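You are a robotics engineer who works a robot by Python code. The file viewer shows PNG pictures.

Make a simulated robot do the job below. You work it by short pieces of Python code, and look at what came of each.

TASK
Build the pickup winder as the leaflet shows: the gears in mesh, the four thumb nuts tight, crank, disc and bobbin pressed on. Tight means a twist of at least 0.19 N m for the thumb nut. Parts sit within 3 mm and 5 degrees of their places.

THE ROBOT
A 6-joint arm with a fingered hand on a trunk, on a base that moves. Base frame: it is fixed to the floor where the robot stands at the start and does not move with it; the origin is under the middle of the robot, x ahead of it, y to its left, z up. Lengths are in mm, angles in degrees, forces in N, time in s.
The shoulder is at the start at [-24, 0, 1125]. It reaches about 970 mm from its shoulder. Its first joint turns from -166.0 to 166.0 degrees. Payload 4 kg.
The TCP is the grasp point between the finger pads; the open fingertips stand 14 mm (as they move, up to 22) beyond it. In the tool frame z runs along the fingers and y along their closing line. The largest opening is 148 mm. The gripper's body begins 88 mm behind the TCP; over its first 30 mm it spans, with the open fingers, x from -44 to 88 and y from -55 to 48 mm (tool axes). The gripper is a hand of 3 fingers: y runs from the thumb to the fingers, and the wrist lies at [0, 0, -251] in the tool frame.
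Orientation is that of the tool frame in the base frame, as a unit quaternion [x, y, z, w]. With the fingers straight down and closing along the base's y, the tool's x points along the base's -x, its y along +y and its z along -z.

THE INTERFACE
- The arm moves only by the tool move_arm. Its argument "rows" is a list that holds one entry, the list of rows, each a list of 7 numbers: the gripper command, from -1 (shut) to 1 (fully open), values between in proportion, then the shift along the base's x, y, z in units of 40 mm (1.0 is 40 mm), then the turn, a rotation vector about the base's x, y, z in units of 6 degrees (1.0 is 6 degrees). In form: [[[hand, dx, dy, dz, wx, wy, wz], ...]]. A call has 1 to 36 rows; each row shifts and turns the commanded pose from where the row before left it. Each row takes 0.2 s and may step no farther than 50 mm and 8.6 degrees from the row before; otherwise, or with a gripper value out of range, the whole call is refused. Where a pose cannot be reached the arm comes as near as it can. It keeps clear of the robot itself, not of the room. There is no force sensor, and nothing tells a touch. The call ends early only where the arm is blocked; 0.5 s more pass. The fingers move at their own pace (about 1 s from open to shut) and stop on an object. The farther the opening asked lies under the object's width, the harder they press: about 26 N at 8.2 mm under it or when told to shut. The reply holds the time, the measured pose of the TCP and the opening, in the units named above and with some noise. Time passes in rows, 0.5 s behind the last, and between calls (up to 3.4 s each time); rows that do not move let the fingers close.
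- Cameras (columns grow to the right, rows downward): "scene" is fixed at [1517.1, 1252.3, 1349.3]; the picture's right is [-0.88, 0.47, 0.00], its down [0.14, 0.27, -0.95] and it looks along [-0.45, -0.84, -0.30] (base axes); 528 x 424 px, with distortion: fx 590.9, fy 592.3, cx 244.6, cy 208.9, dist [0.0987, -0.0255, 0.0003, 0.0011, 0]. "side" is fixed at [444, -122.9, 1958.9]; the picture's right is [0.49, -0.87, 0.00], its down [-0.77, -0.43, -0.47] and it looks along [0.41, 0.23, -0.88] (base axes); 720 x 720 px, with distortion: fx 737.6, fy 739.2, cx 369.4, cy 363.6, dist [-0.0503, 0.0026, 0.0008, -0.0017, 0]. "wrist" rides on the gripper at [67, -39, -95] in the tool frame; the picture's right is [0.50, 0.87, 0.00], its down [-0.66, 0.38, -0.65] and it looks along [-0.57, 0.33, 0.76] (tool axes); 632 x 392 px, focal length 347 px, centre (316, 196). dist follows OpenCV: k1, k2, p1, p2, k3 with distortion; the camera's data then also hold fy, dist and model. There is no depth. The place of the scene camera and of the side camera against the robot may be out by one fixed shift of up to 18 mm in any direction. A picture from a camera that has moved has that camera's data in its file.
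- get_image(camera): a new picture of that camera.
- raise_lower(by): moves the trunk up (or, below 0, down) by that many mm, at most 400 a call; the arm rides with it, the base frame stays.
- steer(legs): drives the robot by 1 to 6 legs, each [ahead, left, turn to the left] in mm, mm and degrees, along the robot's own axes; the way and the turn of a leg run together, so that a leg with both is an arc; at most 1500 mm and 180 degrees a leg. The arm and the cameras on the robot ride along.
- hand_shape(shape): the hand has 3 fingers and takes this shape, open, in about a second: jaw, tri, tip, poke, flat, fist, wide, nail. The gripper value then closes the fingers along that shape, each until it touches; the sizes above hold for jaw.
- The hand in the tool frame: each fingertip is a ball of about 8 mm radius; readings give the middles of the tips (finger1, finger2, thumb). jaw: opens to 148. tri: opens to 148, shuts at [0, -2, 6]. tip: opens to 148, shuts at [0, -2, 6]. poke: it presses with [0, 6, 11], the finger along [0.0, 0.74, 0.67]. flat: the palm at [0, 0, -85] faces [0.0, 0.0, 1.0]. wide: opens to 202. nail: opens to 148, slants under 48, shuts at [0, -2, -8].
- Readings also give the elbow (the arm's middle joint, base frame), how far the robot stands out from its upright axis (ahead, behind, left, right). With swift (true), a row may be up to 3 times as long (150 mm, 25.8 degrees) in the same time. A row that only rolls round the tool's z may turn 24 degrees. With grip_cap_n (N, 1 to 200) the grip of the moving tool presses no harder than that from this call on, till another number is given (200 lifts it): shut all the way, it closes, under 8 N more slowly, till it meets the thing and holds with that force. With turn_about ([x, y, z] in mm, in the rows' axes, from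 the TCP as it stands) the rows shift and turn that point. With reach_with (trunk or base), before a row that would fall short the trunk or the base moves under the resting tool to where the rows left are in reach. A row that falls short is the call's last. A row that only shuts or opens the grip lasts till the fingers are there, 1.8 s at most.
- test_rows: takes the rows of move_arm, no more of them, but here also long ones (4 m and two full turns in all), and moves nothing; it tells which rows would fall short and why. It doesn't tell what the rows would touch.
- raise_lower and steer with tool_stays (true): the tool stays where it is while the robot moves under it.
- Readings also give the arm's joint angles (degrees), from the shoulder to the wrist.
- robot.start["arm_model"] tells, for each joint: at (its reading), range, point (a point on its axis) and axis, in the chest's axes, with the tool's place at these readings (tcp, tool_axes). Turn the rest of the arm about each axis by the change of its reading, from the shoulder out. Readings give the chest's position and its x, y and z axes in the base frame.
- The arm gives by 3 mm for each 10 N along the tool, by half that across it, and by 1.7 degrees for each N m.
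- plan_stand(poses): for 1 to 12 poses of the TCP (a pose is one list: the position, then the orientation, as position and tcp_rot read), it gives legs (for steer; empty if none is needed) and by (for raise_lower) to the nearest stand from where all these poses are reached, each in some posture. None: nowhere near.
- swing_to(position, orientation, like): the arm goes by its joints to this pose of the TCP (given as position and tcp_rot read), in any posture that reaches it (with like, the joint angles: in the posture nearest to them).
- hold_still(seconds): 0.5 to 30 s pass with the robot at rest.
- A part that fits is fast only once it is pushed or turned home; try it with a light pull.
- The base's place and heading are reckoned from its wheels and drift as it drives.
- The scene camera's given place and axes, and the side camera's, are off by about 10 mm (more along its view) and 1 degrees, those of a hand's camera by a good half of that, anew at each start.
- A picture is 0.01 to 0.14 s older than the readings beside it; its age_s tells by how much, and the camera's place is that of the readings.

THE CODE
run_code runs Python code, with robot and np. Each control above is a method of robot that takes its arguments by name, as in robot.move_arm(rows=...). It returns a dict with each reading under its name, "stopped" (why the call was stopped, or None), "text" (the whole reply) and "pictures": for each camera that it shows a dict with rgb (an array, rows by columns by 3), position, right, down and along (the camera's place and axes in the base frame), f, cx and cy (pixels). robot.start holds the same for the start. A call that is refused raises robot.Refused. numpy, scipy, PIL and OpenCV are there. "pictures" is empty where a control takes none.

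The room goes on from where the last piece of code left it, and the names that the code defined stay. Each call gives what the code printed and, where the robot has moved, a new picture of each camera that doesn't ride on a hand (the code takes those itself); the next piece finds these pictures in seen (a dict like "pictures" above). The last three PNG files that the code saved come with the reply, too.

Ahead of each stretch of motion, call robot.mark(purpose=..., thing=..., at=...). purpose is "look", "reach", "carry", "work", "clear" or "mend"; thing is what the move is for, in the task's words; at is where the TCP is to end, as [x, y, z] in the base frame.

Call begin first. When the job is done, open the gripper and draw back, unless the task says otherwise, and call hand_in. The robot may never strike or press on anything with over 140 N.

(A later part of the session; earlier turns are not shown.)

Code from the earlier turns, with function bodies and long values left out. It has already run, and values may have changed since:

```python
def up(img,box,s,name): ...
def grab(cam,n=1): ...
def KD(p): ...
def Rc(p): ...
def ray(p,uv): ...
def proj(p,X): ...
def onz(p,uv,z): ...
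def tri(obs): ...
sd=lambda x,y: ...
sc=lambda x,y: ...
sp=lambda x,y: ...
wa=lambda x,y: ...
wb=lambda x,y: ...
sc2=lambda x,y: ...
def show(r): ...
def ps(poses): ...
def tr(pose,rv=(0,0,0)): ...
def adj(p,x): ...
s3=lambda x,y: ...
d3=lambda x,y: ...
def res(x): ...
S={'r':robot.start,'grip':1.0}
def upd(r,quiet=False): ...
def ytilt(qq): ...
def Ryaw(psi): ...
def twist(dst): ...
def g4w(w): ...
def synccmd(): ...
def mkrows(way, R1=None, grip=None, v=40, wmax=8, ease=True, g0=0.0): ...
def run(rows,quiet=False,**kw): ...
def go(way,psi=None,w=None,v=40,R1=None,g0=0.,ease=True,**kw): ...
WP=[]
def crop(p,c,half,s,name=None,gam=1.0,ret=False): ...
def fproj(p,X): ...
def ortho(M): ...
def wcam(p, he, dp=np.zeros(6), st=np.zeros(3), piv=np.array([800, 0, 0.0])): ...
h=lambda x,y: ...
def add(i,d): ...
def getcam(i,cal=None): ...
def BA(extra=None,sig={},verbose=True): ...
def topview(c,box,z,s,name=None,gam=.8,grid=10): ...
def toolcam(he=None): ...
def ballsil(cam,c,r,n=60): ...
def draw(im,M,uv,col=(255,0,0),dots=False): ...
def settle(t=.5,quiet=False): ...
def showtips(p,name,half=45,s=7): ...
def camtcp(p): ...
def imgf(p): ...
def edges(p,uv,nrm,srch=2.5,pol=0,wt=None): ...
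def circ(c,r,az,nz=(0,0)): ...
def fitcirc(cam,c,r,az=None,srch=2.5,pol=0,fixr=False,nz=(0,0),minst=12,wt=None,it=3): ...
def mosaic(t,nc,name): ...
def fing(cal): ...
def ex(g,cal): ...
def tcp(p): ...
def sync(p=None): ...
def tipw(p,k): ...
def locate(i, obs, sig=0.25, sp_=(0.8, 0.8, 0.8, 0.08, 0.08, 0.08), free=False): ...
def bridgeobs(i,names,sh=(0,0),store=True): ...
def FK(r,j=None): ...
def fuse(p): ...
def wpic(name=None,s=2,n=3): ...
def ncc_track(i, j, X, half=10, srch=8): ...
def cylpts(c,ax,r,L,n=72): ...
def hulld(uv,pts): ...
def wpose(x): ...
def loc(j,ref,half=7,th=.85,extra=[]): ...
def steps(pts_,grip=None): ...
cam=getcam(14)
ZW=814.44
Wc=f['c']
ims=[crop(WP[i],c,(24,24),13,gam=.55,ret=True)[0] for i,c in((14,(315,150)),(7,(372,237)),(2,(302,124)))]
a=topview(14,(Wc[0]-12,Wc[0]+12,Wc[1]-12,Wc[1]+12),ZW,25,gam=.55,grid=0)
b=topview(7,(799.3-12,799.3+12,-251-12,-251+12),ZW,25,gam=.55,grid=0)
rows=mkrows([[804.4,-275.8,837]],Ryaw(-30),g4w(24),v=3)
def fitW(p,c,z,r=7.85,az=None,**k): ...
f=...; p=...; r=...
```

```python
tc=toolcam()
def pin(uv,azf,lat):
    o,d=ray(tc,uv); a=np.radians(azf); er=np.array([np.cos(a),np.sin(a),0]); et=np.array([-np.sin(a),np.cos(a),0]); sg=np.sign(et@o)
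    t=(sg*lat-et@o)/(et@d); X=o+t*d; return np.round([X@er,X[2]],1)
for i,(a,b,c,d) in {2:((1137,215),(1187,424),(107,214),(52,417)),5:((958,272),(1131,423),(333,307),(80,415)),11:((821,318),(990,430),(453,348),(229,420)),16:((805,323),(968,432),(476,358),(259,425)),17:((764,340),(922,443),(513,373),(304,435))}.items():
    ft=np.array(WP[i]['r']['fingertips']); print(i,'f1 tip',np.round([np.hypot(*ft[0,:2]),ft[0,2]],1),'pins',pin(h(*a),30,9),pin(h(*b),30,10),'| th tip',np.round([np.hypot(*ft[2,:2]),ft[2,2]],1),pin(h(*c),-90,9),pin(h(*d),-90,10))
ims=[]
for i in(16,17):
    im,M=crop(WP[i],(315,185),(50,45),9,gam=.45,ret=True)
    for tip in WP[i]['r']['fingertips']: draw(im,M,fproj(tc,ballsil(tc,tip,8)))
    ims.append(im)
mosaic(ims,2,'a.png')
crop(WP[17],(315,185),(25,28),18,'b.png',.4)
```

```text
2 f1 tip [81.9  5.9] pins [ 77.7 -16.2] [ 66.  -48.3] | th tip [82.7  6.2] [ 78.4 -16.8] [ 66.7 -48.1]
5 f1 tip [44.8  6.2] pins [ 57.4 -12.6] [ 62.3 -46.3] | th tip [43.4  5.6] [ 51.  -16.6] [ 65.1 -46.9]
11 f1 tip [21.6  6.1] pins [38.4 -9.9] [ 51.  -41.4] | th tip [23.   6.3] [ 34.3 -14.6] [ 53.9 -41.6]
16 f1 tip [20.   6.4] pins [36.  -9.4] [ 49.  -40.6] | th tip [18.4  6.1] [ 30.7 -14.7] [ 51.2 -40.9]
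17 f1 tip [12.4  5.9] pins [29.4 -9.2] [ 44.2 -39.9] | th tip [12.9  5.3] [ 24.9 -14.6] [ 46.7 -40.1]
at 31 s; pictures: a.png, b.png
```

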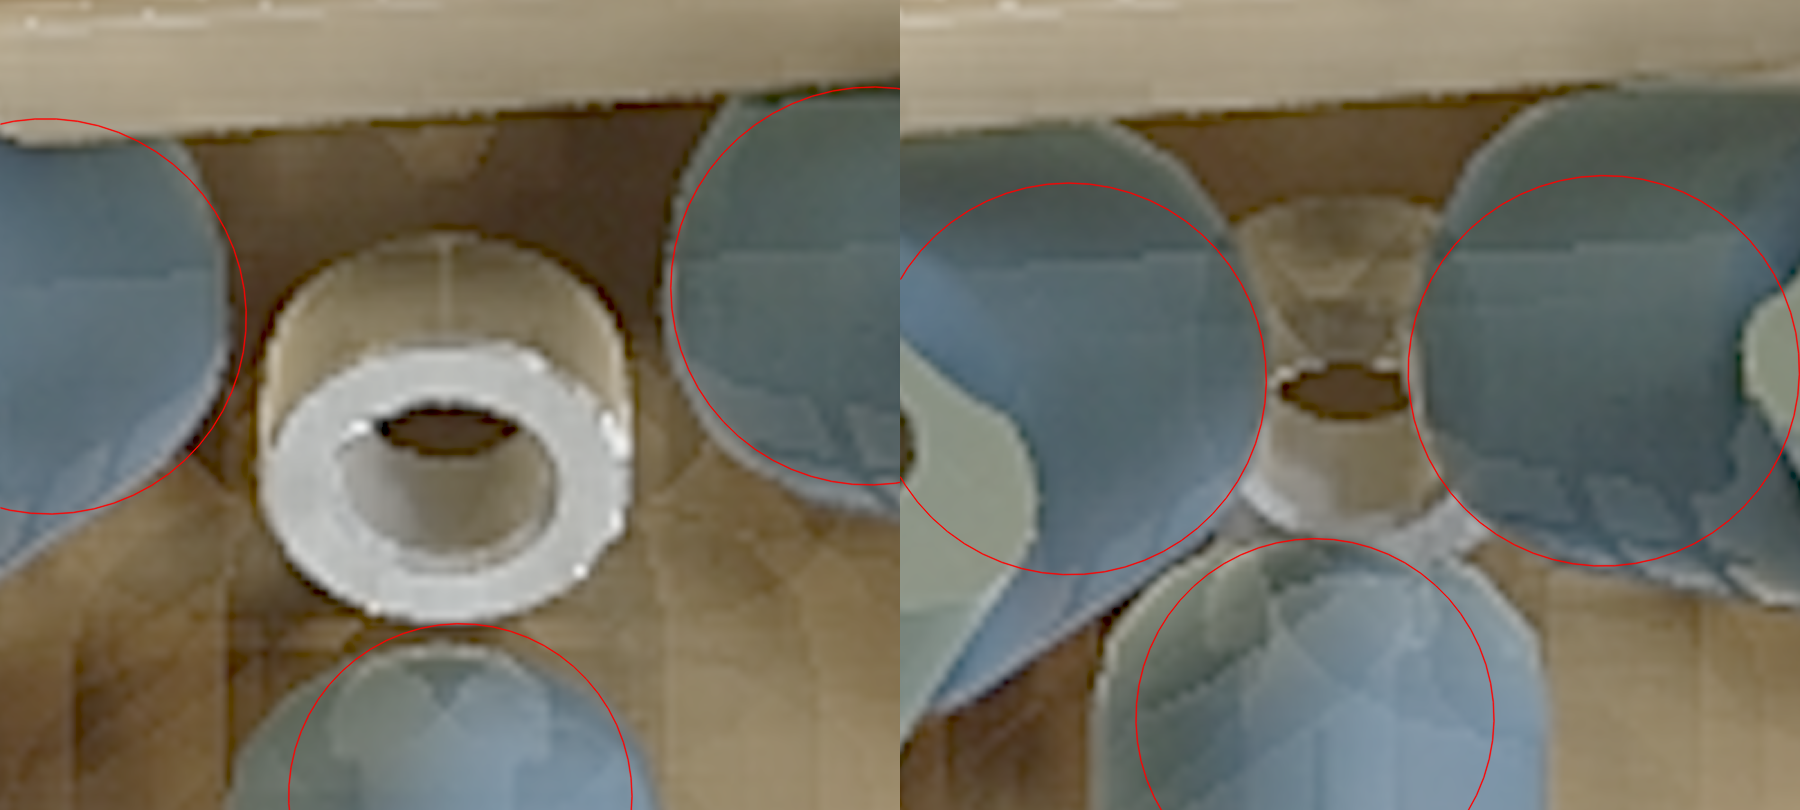

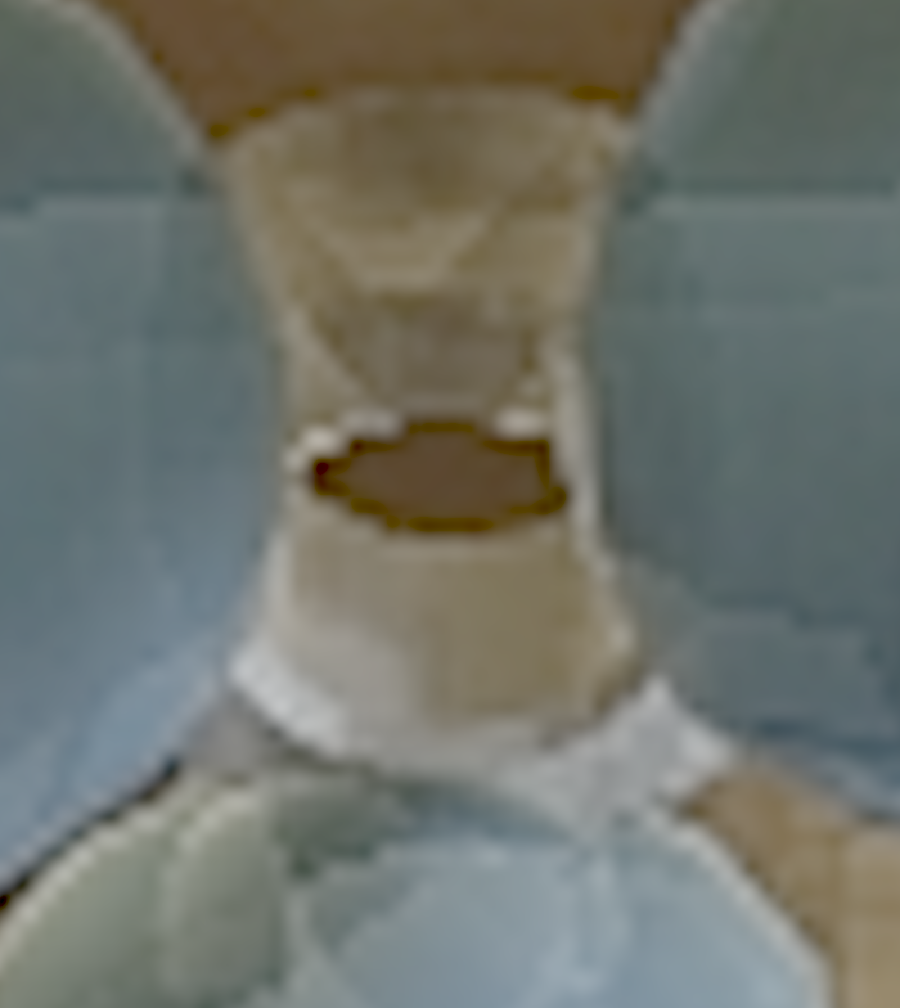

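```python
robot.mark(purpose='carry',thing='white spacer',at=[601,229,900])
r=run([[-1,0,0,dz/40,0,0,0] for dz in(2,4,7,10)]); print(r['fingertips'])
p=wpic('a.png')
mosaic([crop(WP[i],(315,185),(25,28),16,gam=.4,ret=True)[0] for i in(17,p['id'])],2,'b.png')
```

```text
t 32.5 pos [804.5, -276.7, 844.5] yaw/tilt [-30.13   0.     0.  ] w 10.1 j [30.8, 54.9, 0.0, 65.3, 4.9, 53.3, -79.5] base [209.9, -82.7, 14.1]  
[[7.3, 4.2, 4.3], [-6.6, 3.3, 3.6], [0.2, -9.5, 4.3]]
pic 18 tcp [ 803.4  -276.7   843.68] cmd [ 804.  -276.2  843.8]
at 33 s; pictures: scene, side, a.png, b.png
```

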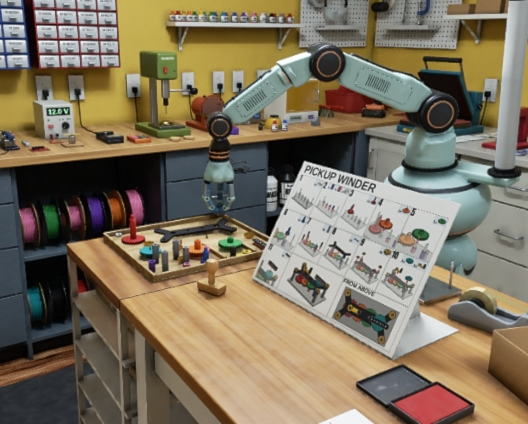

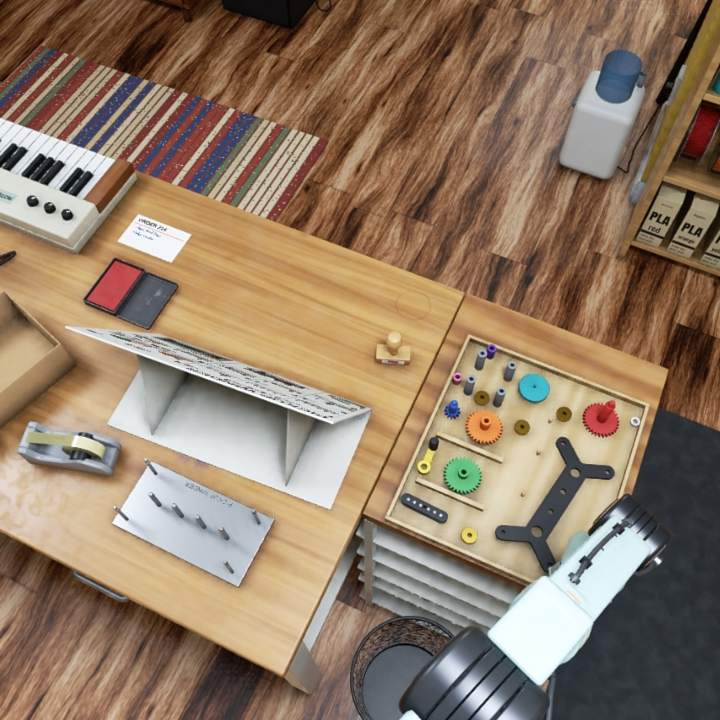

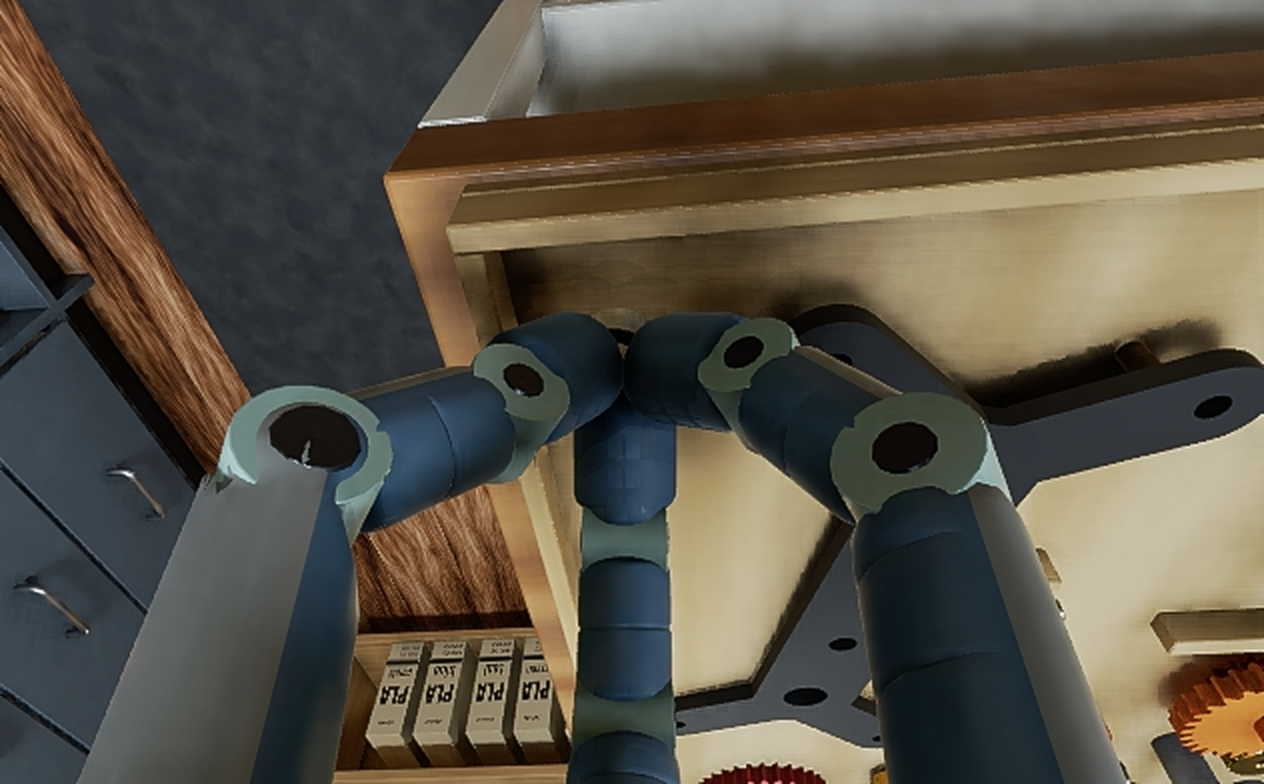

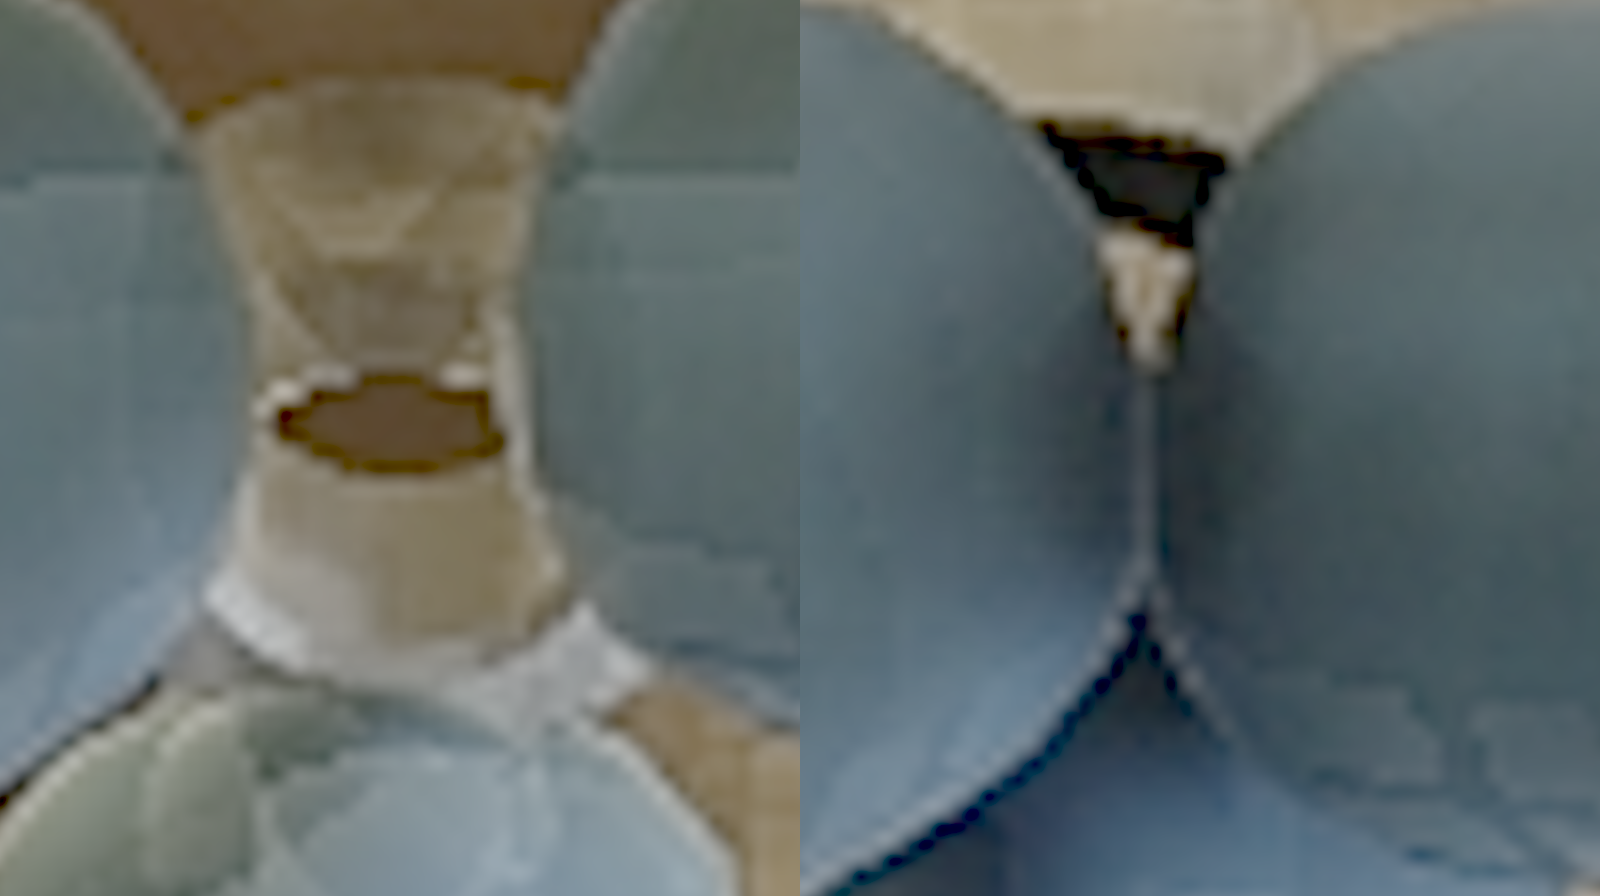

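```python
robot.mark(purpose='mend',thing='white spacer',at=[804,-276,818])
r=go([804.2,-276,837],w=25,v=3); print(r['fingertips'])
p=wpic('a.png')
loc(p['id'],[('trA',15),('trB',15),('bs2',15),('bNL',15),('bF',15)])
f=fitW(p,Wc,ZW,srch=5)
```

```text
t 33.7 pos [804.6, -275.8, 836.8] yaw/tilt [-30.13   0.     0.  ] w 24.3 j [30.6, 55.6, 0.0, 65.0, 4.9, 53.0, -79.4] base [209.9, -82.8, 14.1]  
[[17.6, 9.6, 4.8], [-18.1, 10.9, 6.2], [-0.4, -21.8, 5.4]]
pic 19 tcp [ 803.68 -275.64  836.83] cmd [ 804.2 -276.   837. ]
trA 0.97; trB 0.95; bs2 0.98; bNL 0.99; bF 0.78; dp [ 0.44  0.46 -0.12  0.    0.02 -0.  ] res px [0.06 0.04 0.11 0.04]
tcp [ 804.09 -275.18  836.69]
circle [ 801.93 -276.65  814.44] r 6.88 rms 0.57 n 42 rel tcp [ -2.16  -1.47 -22.25]
at 34 s; pictures: scene, side, a.png
```

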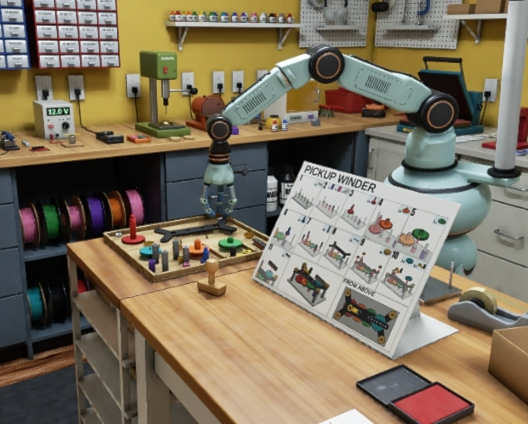

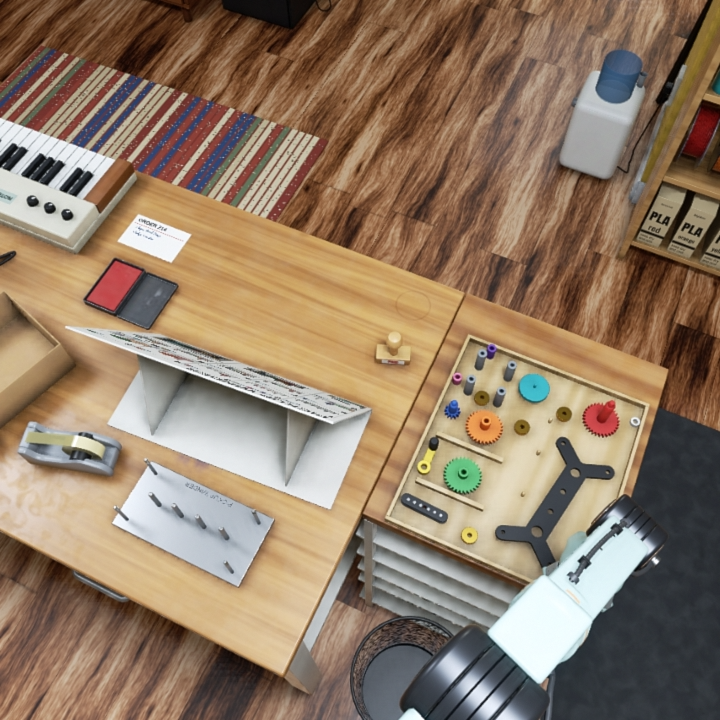

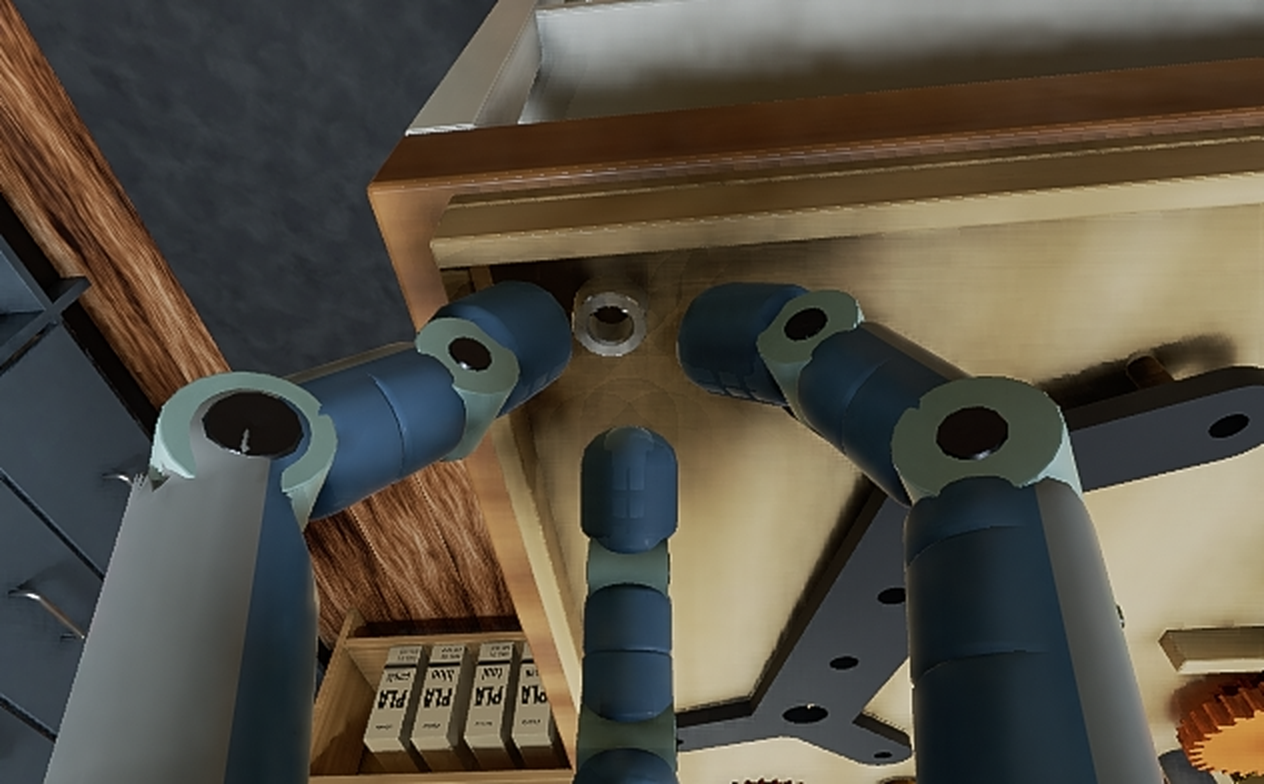

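```python
f=fitW(p,onz(getcam(19),h(610,324),ZW),ZW,srch=2); Wc=f['c']
sync(WP[19])
rows=mkrows([[803.9,-276.9,823]],v=7,grip=g4w(22)); r=run(rows); print(r['fingertips'])
p=wpic('a.png'); f=fitW(p,Wc,ZW,srch=2)
rows=steps([[804.5,-276.6,822],[805.3,-276.3,821.5],[806,-276,821.5],[806,-276,821.5]],g4w(18.5))
r=run(rows); print(r['fingertips'])
p=wpic('b.png'); f=fitW(p,tcp(p)[0],ZW,srch=3)
```

```text
circle [ 800.81 -279.24  814.44] r 7.86 rms 0.26 n 57 rel tcp [ -3.28  -4.06 -22.25]
t 34.8 pos [803.5, -278.9, 822.9] yaw/tilt [-30.13   0.     0.  ] w 21.6 j [30.8, 57.1, 0.0, 64.5, 5.0, 52.0, -79.7] base [209.9, -82.7, 14.1]  
[[15.7, 8.8, 6.5], [-16.9, 8.9, 5.3], [0.3, -17.5, 5.5]]
pic 20 tcp [ 803.3  -278.44  822.94] cmd [ 803.9 -276.9  823. ]
circle [ 800.9  -279.57  814.44] r 7.72 rms 0.25 n 58 rel tcp [-2.4  -1.14 -8.5 ]
t 35.9 pos [807.1, -277.9, 821.6] yaw/tilt [-30.13   0.     0.  ] w 18.2 j [30.6, 57.6, 0.0, 63.7, 4.9, 52.3, -79.5] base [209.9, -82.7, 14.1]  
[[15.7, 9.5, 6.2], [-16.7, 9.1, 5.3], [0.3, -17.5, 5.5]]
pic 21 tcp [ 806.13 -277.26  821.41] cmd [ 806.  -276.   821.5]
circle [ 806.42 -277.12  814.44] r 7.84 rms 0.29 n 34 rel tcp [ 0.28  0.14 -6.97]
at 36 s; pictures: scene, side, a.png, b.png
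```

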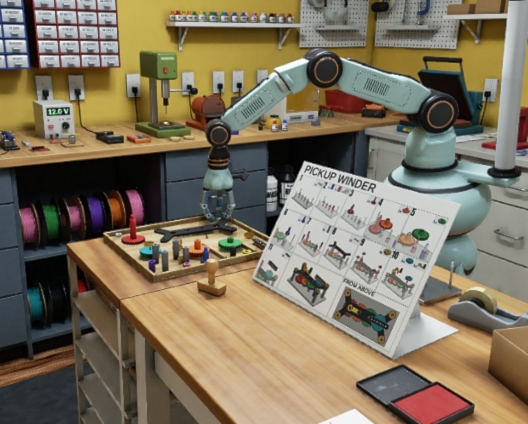

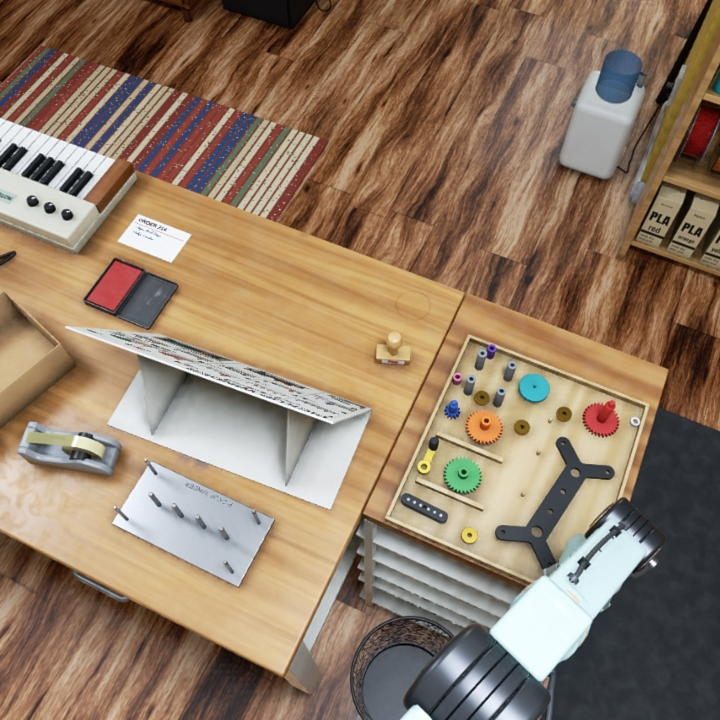

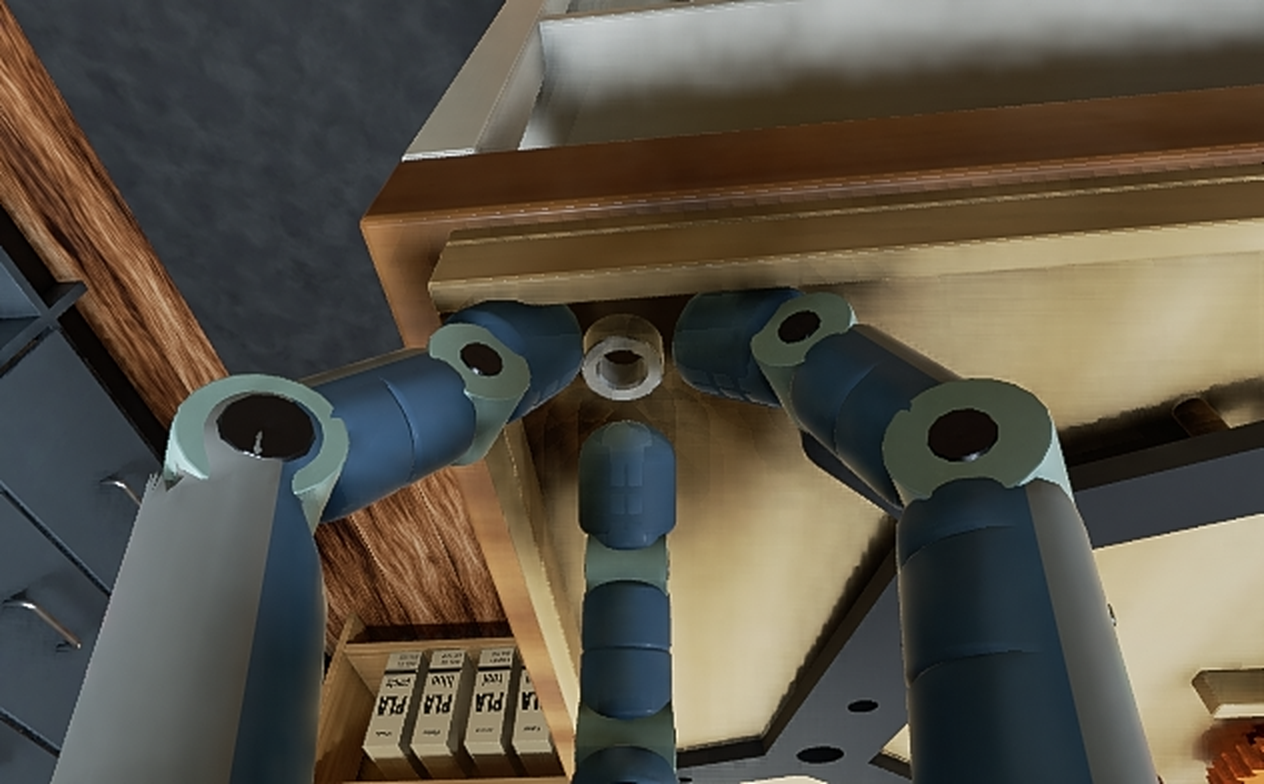

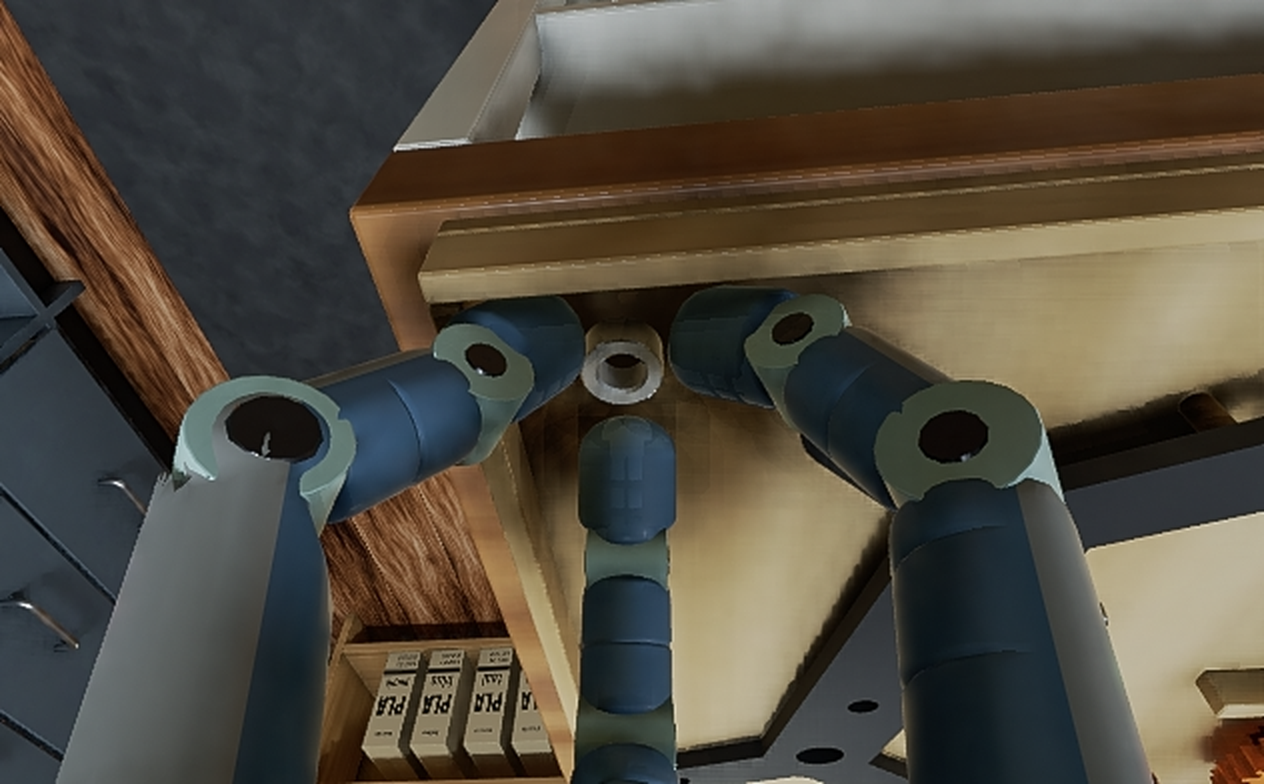

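```python
rows=steps([[805.4,-276.4,820.8],[805.4,-276.4,819],[805.4,-276.4,817.3]])
r=run(rows); print(r['fingertips'],FK(r)[0])
p=wpic('a.png'); f=fitW(p,onz(getcam(p['id']),h(622,380),ZW),ZW,srch=3)
loc(p['id'],[('trA',16),('bs1',16),('bs2',16)])
```

```text
t 37.0 pos [806.5, -278.5, 820.5] yaw/tilt [-30.02  -0.03  -0.11] w 19.6 j [30.7, 57.6, 0.0, 64.0, 4.8, 51.9, -79.6] base [209.9, -82.8, 14.1]  
[[15.1, 9.1, 4.6], [-14.7, 7.7, 4.7], [0.6, -15.6, 5.7]] [ 804.75 -278.56  820.09]
pic 22 tcp [ 804.81 -278.37  819.83] cmd [ 805.4 -276.4  817.3]
circle [ 802.74 -278.32  814.44] r 7.66 rms 0.28 n 60 rel tcp [-2.07  0.05 -5.39]
trA 0.65; bs1 0; bs2 0.98; dp [ 0.17 -0.41  0.09 -0.01 -0.01 -0.02] res px [0.02]
tcp [ 804.99 -278.81  819.92]
at 37 s; pictures: scene, side, a.png
```

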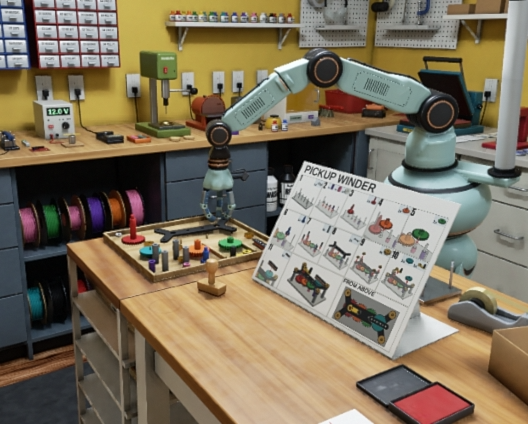

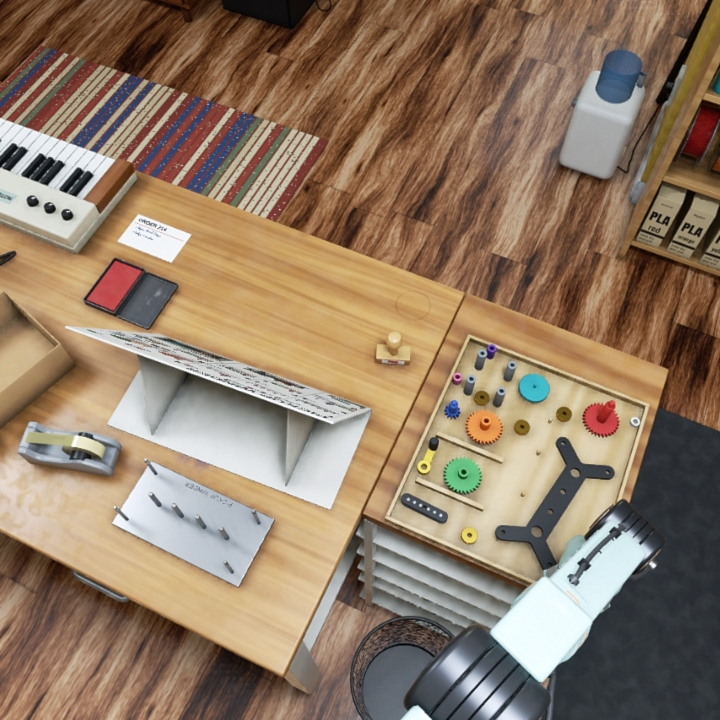

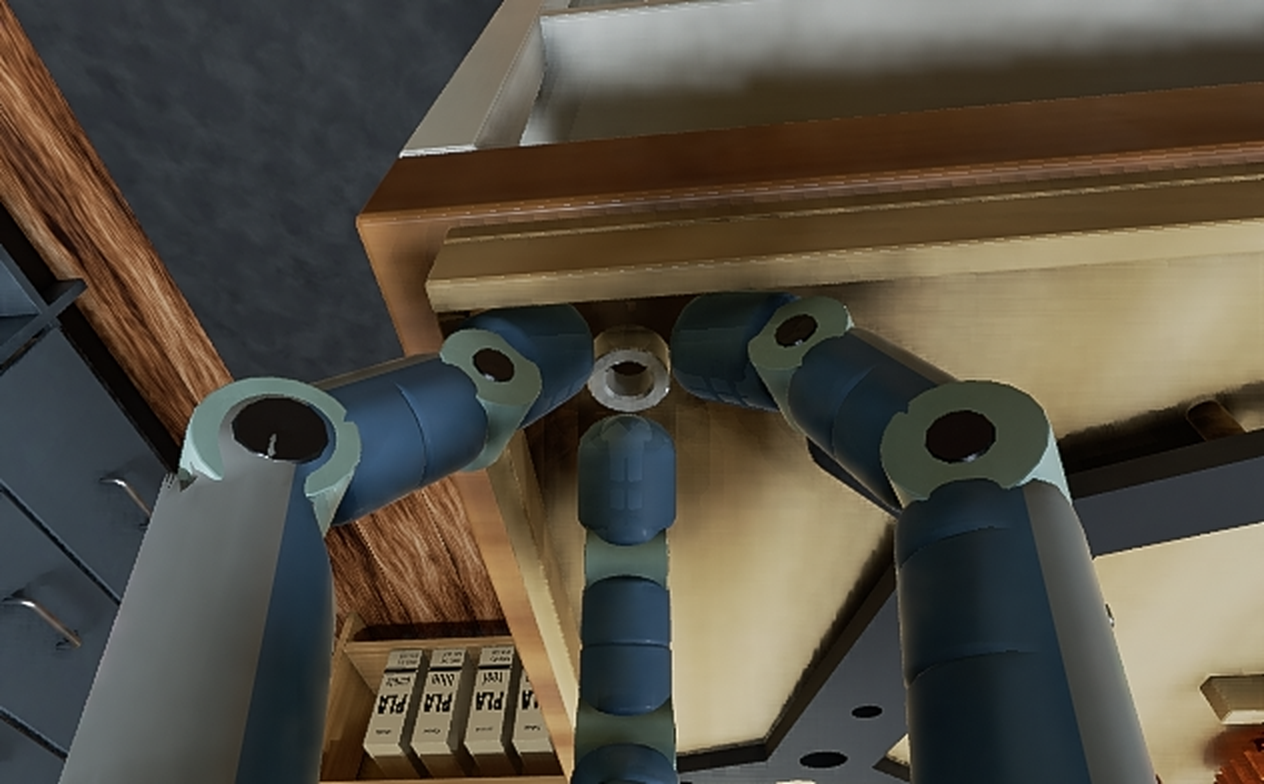

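```python
r=run(steps([S['cp']+[-.8,0,1.2]]),quiet=True)
r=run([[-1,0,0,0,0,0,0]],grip_cap_n=4); print(r['fingertips'],FK(r)[0])
p=wpic('a.png')
mosaic([crop(WP[i],(315,185),(28,28),14,gam=.4,ret=True)[0] for i in(17,p['id'])],2,'b.png')
```

```text
t 38.4 pos [803.5, -277.6, 822.0] yaw/tilt [-30.13   0.     0.  ] w 13.2 j [30.8, 57.4, 0.0, 64.4, 4.9, 51.8, -79.7] base [209.8, -82.7, 14.1]  
[[10.9, 7.0, 5.8], [-13.1, 6.7, 5.0], [0.1, -14.9, 5.8]] [ 803.13 -279.01  820.28]
pic 23 tcp [ 802.97 -278.19  820.45] cmd [ 804.6 -276.4  818.5]
at 38 s; pictures: scene, side, a.png, b.png
```

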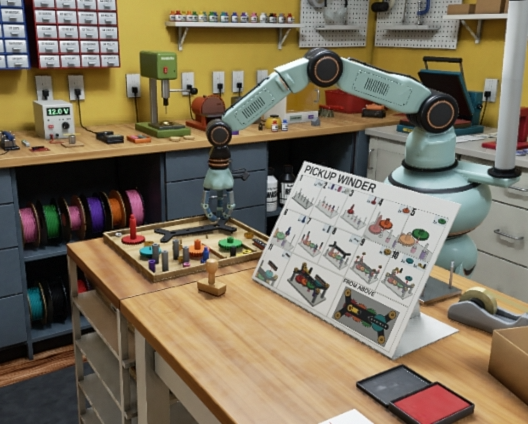

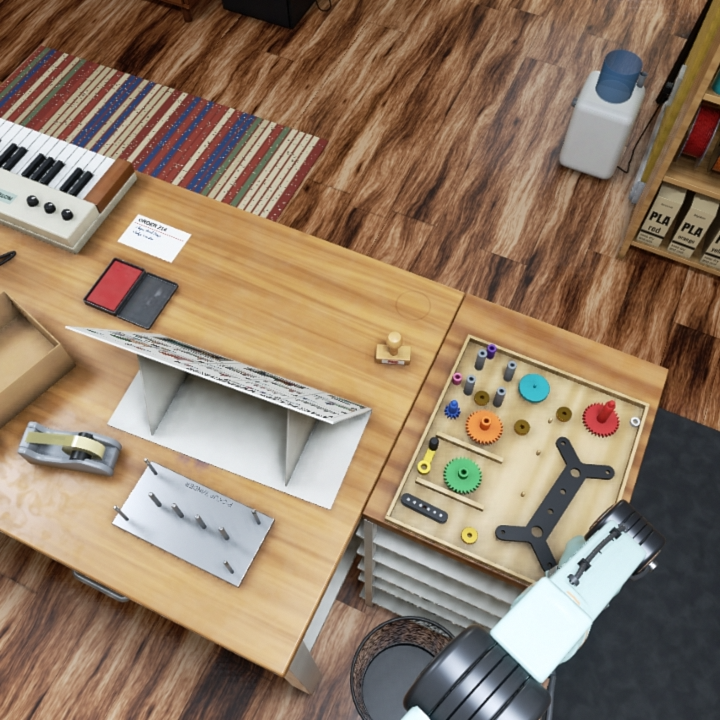

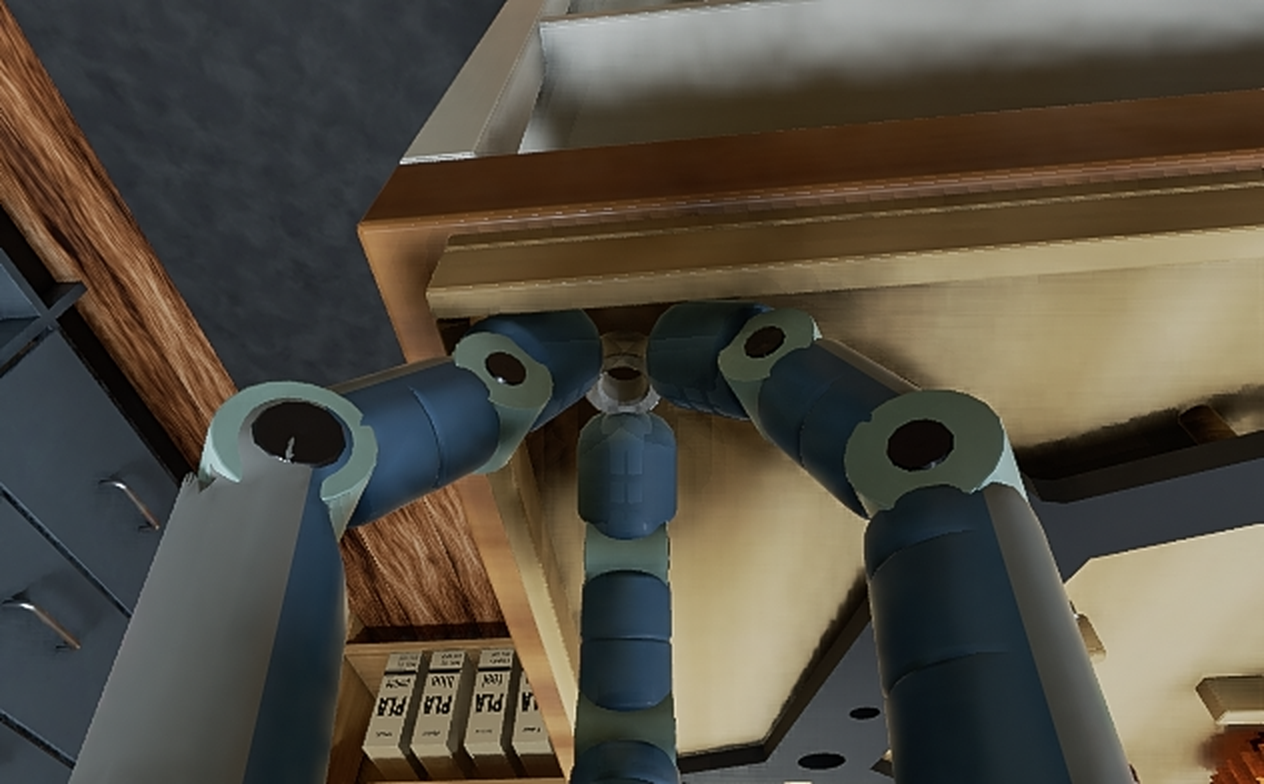

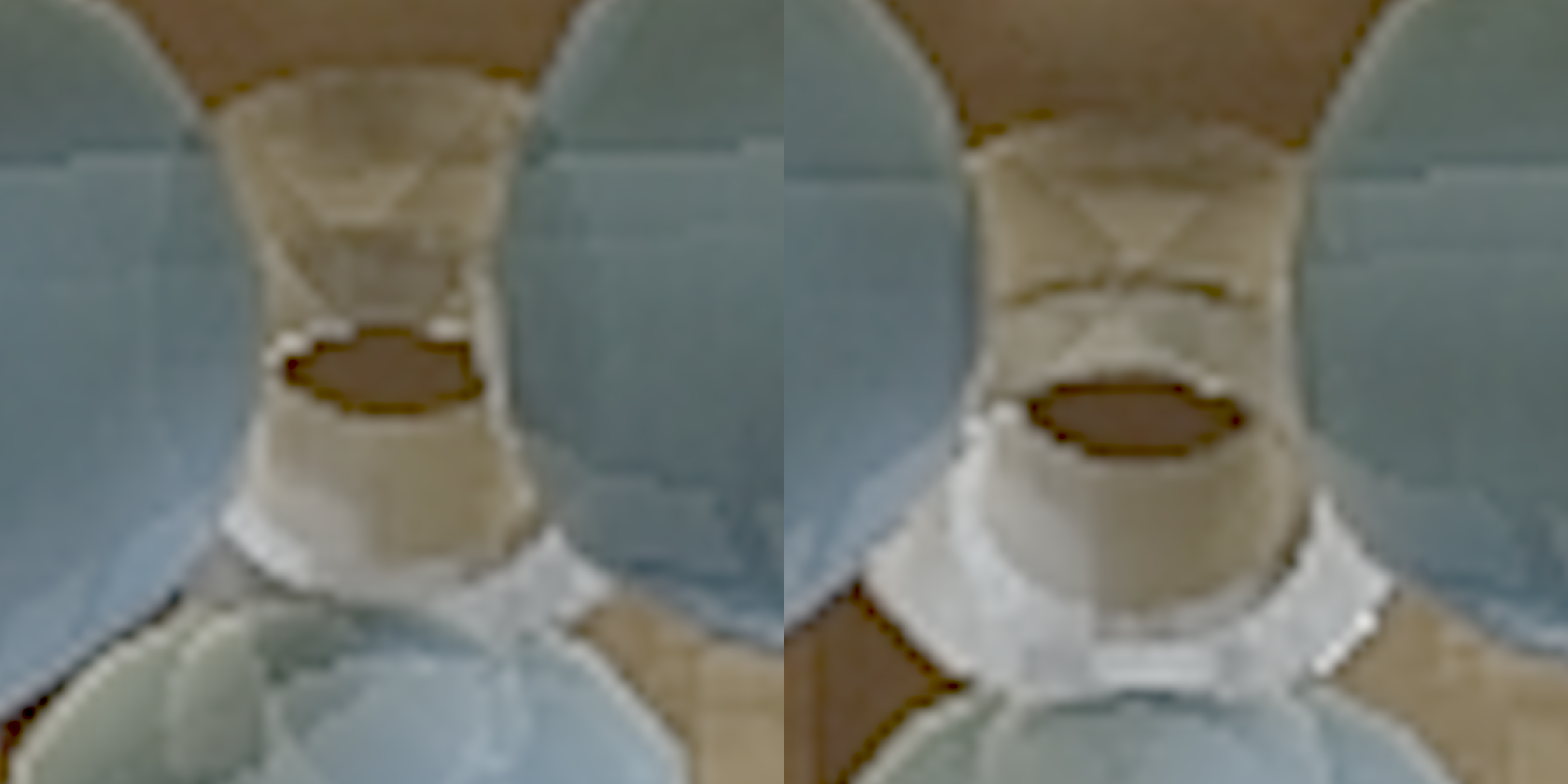

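```python
robot.mark(purpose='carry',thing='white spacer',at=[601,229,900])
r=run([[-1,0,0,dz/40,0,0,0] for dz in(2,3,4)]); print(r['fingertips'])
p=wpic('a.png')
mosaic([crop(WP[i],(315,185),(28,28),14,gam=.4,ret=True)[0] for i in(23,p['id'])],2,'b.png')
```

```text
t 39.5 pos [804.9, -278.0, 826.8] yaw/tilt [-30.13   0.03   0.11] w 10.9 j [30.8, 56.8, 0.0, 64.4, 4.9, 52.5, -79.7] base [209.9, -82.7, 14.1]  
[[8.0, 4.1, 2.4], [-9.3, 4.3, 4.3], [0.5, -9.5, 4.2]]
pic 24 tcp [ 803.72 -278.28  826.66] cmd [ 804.6 -276.4  827.5]
at 40 s; pictures: scene, side, a.png, b.png
```

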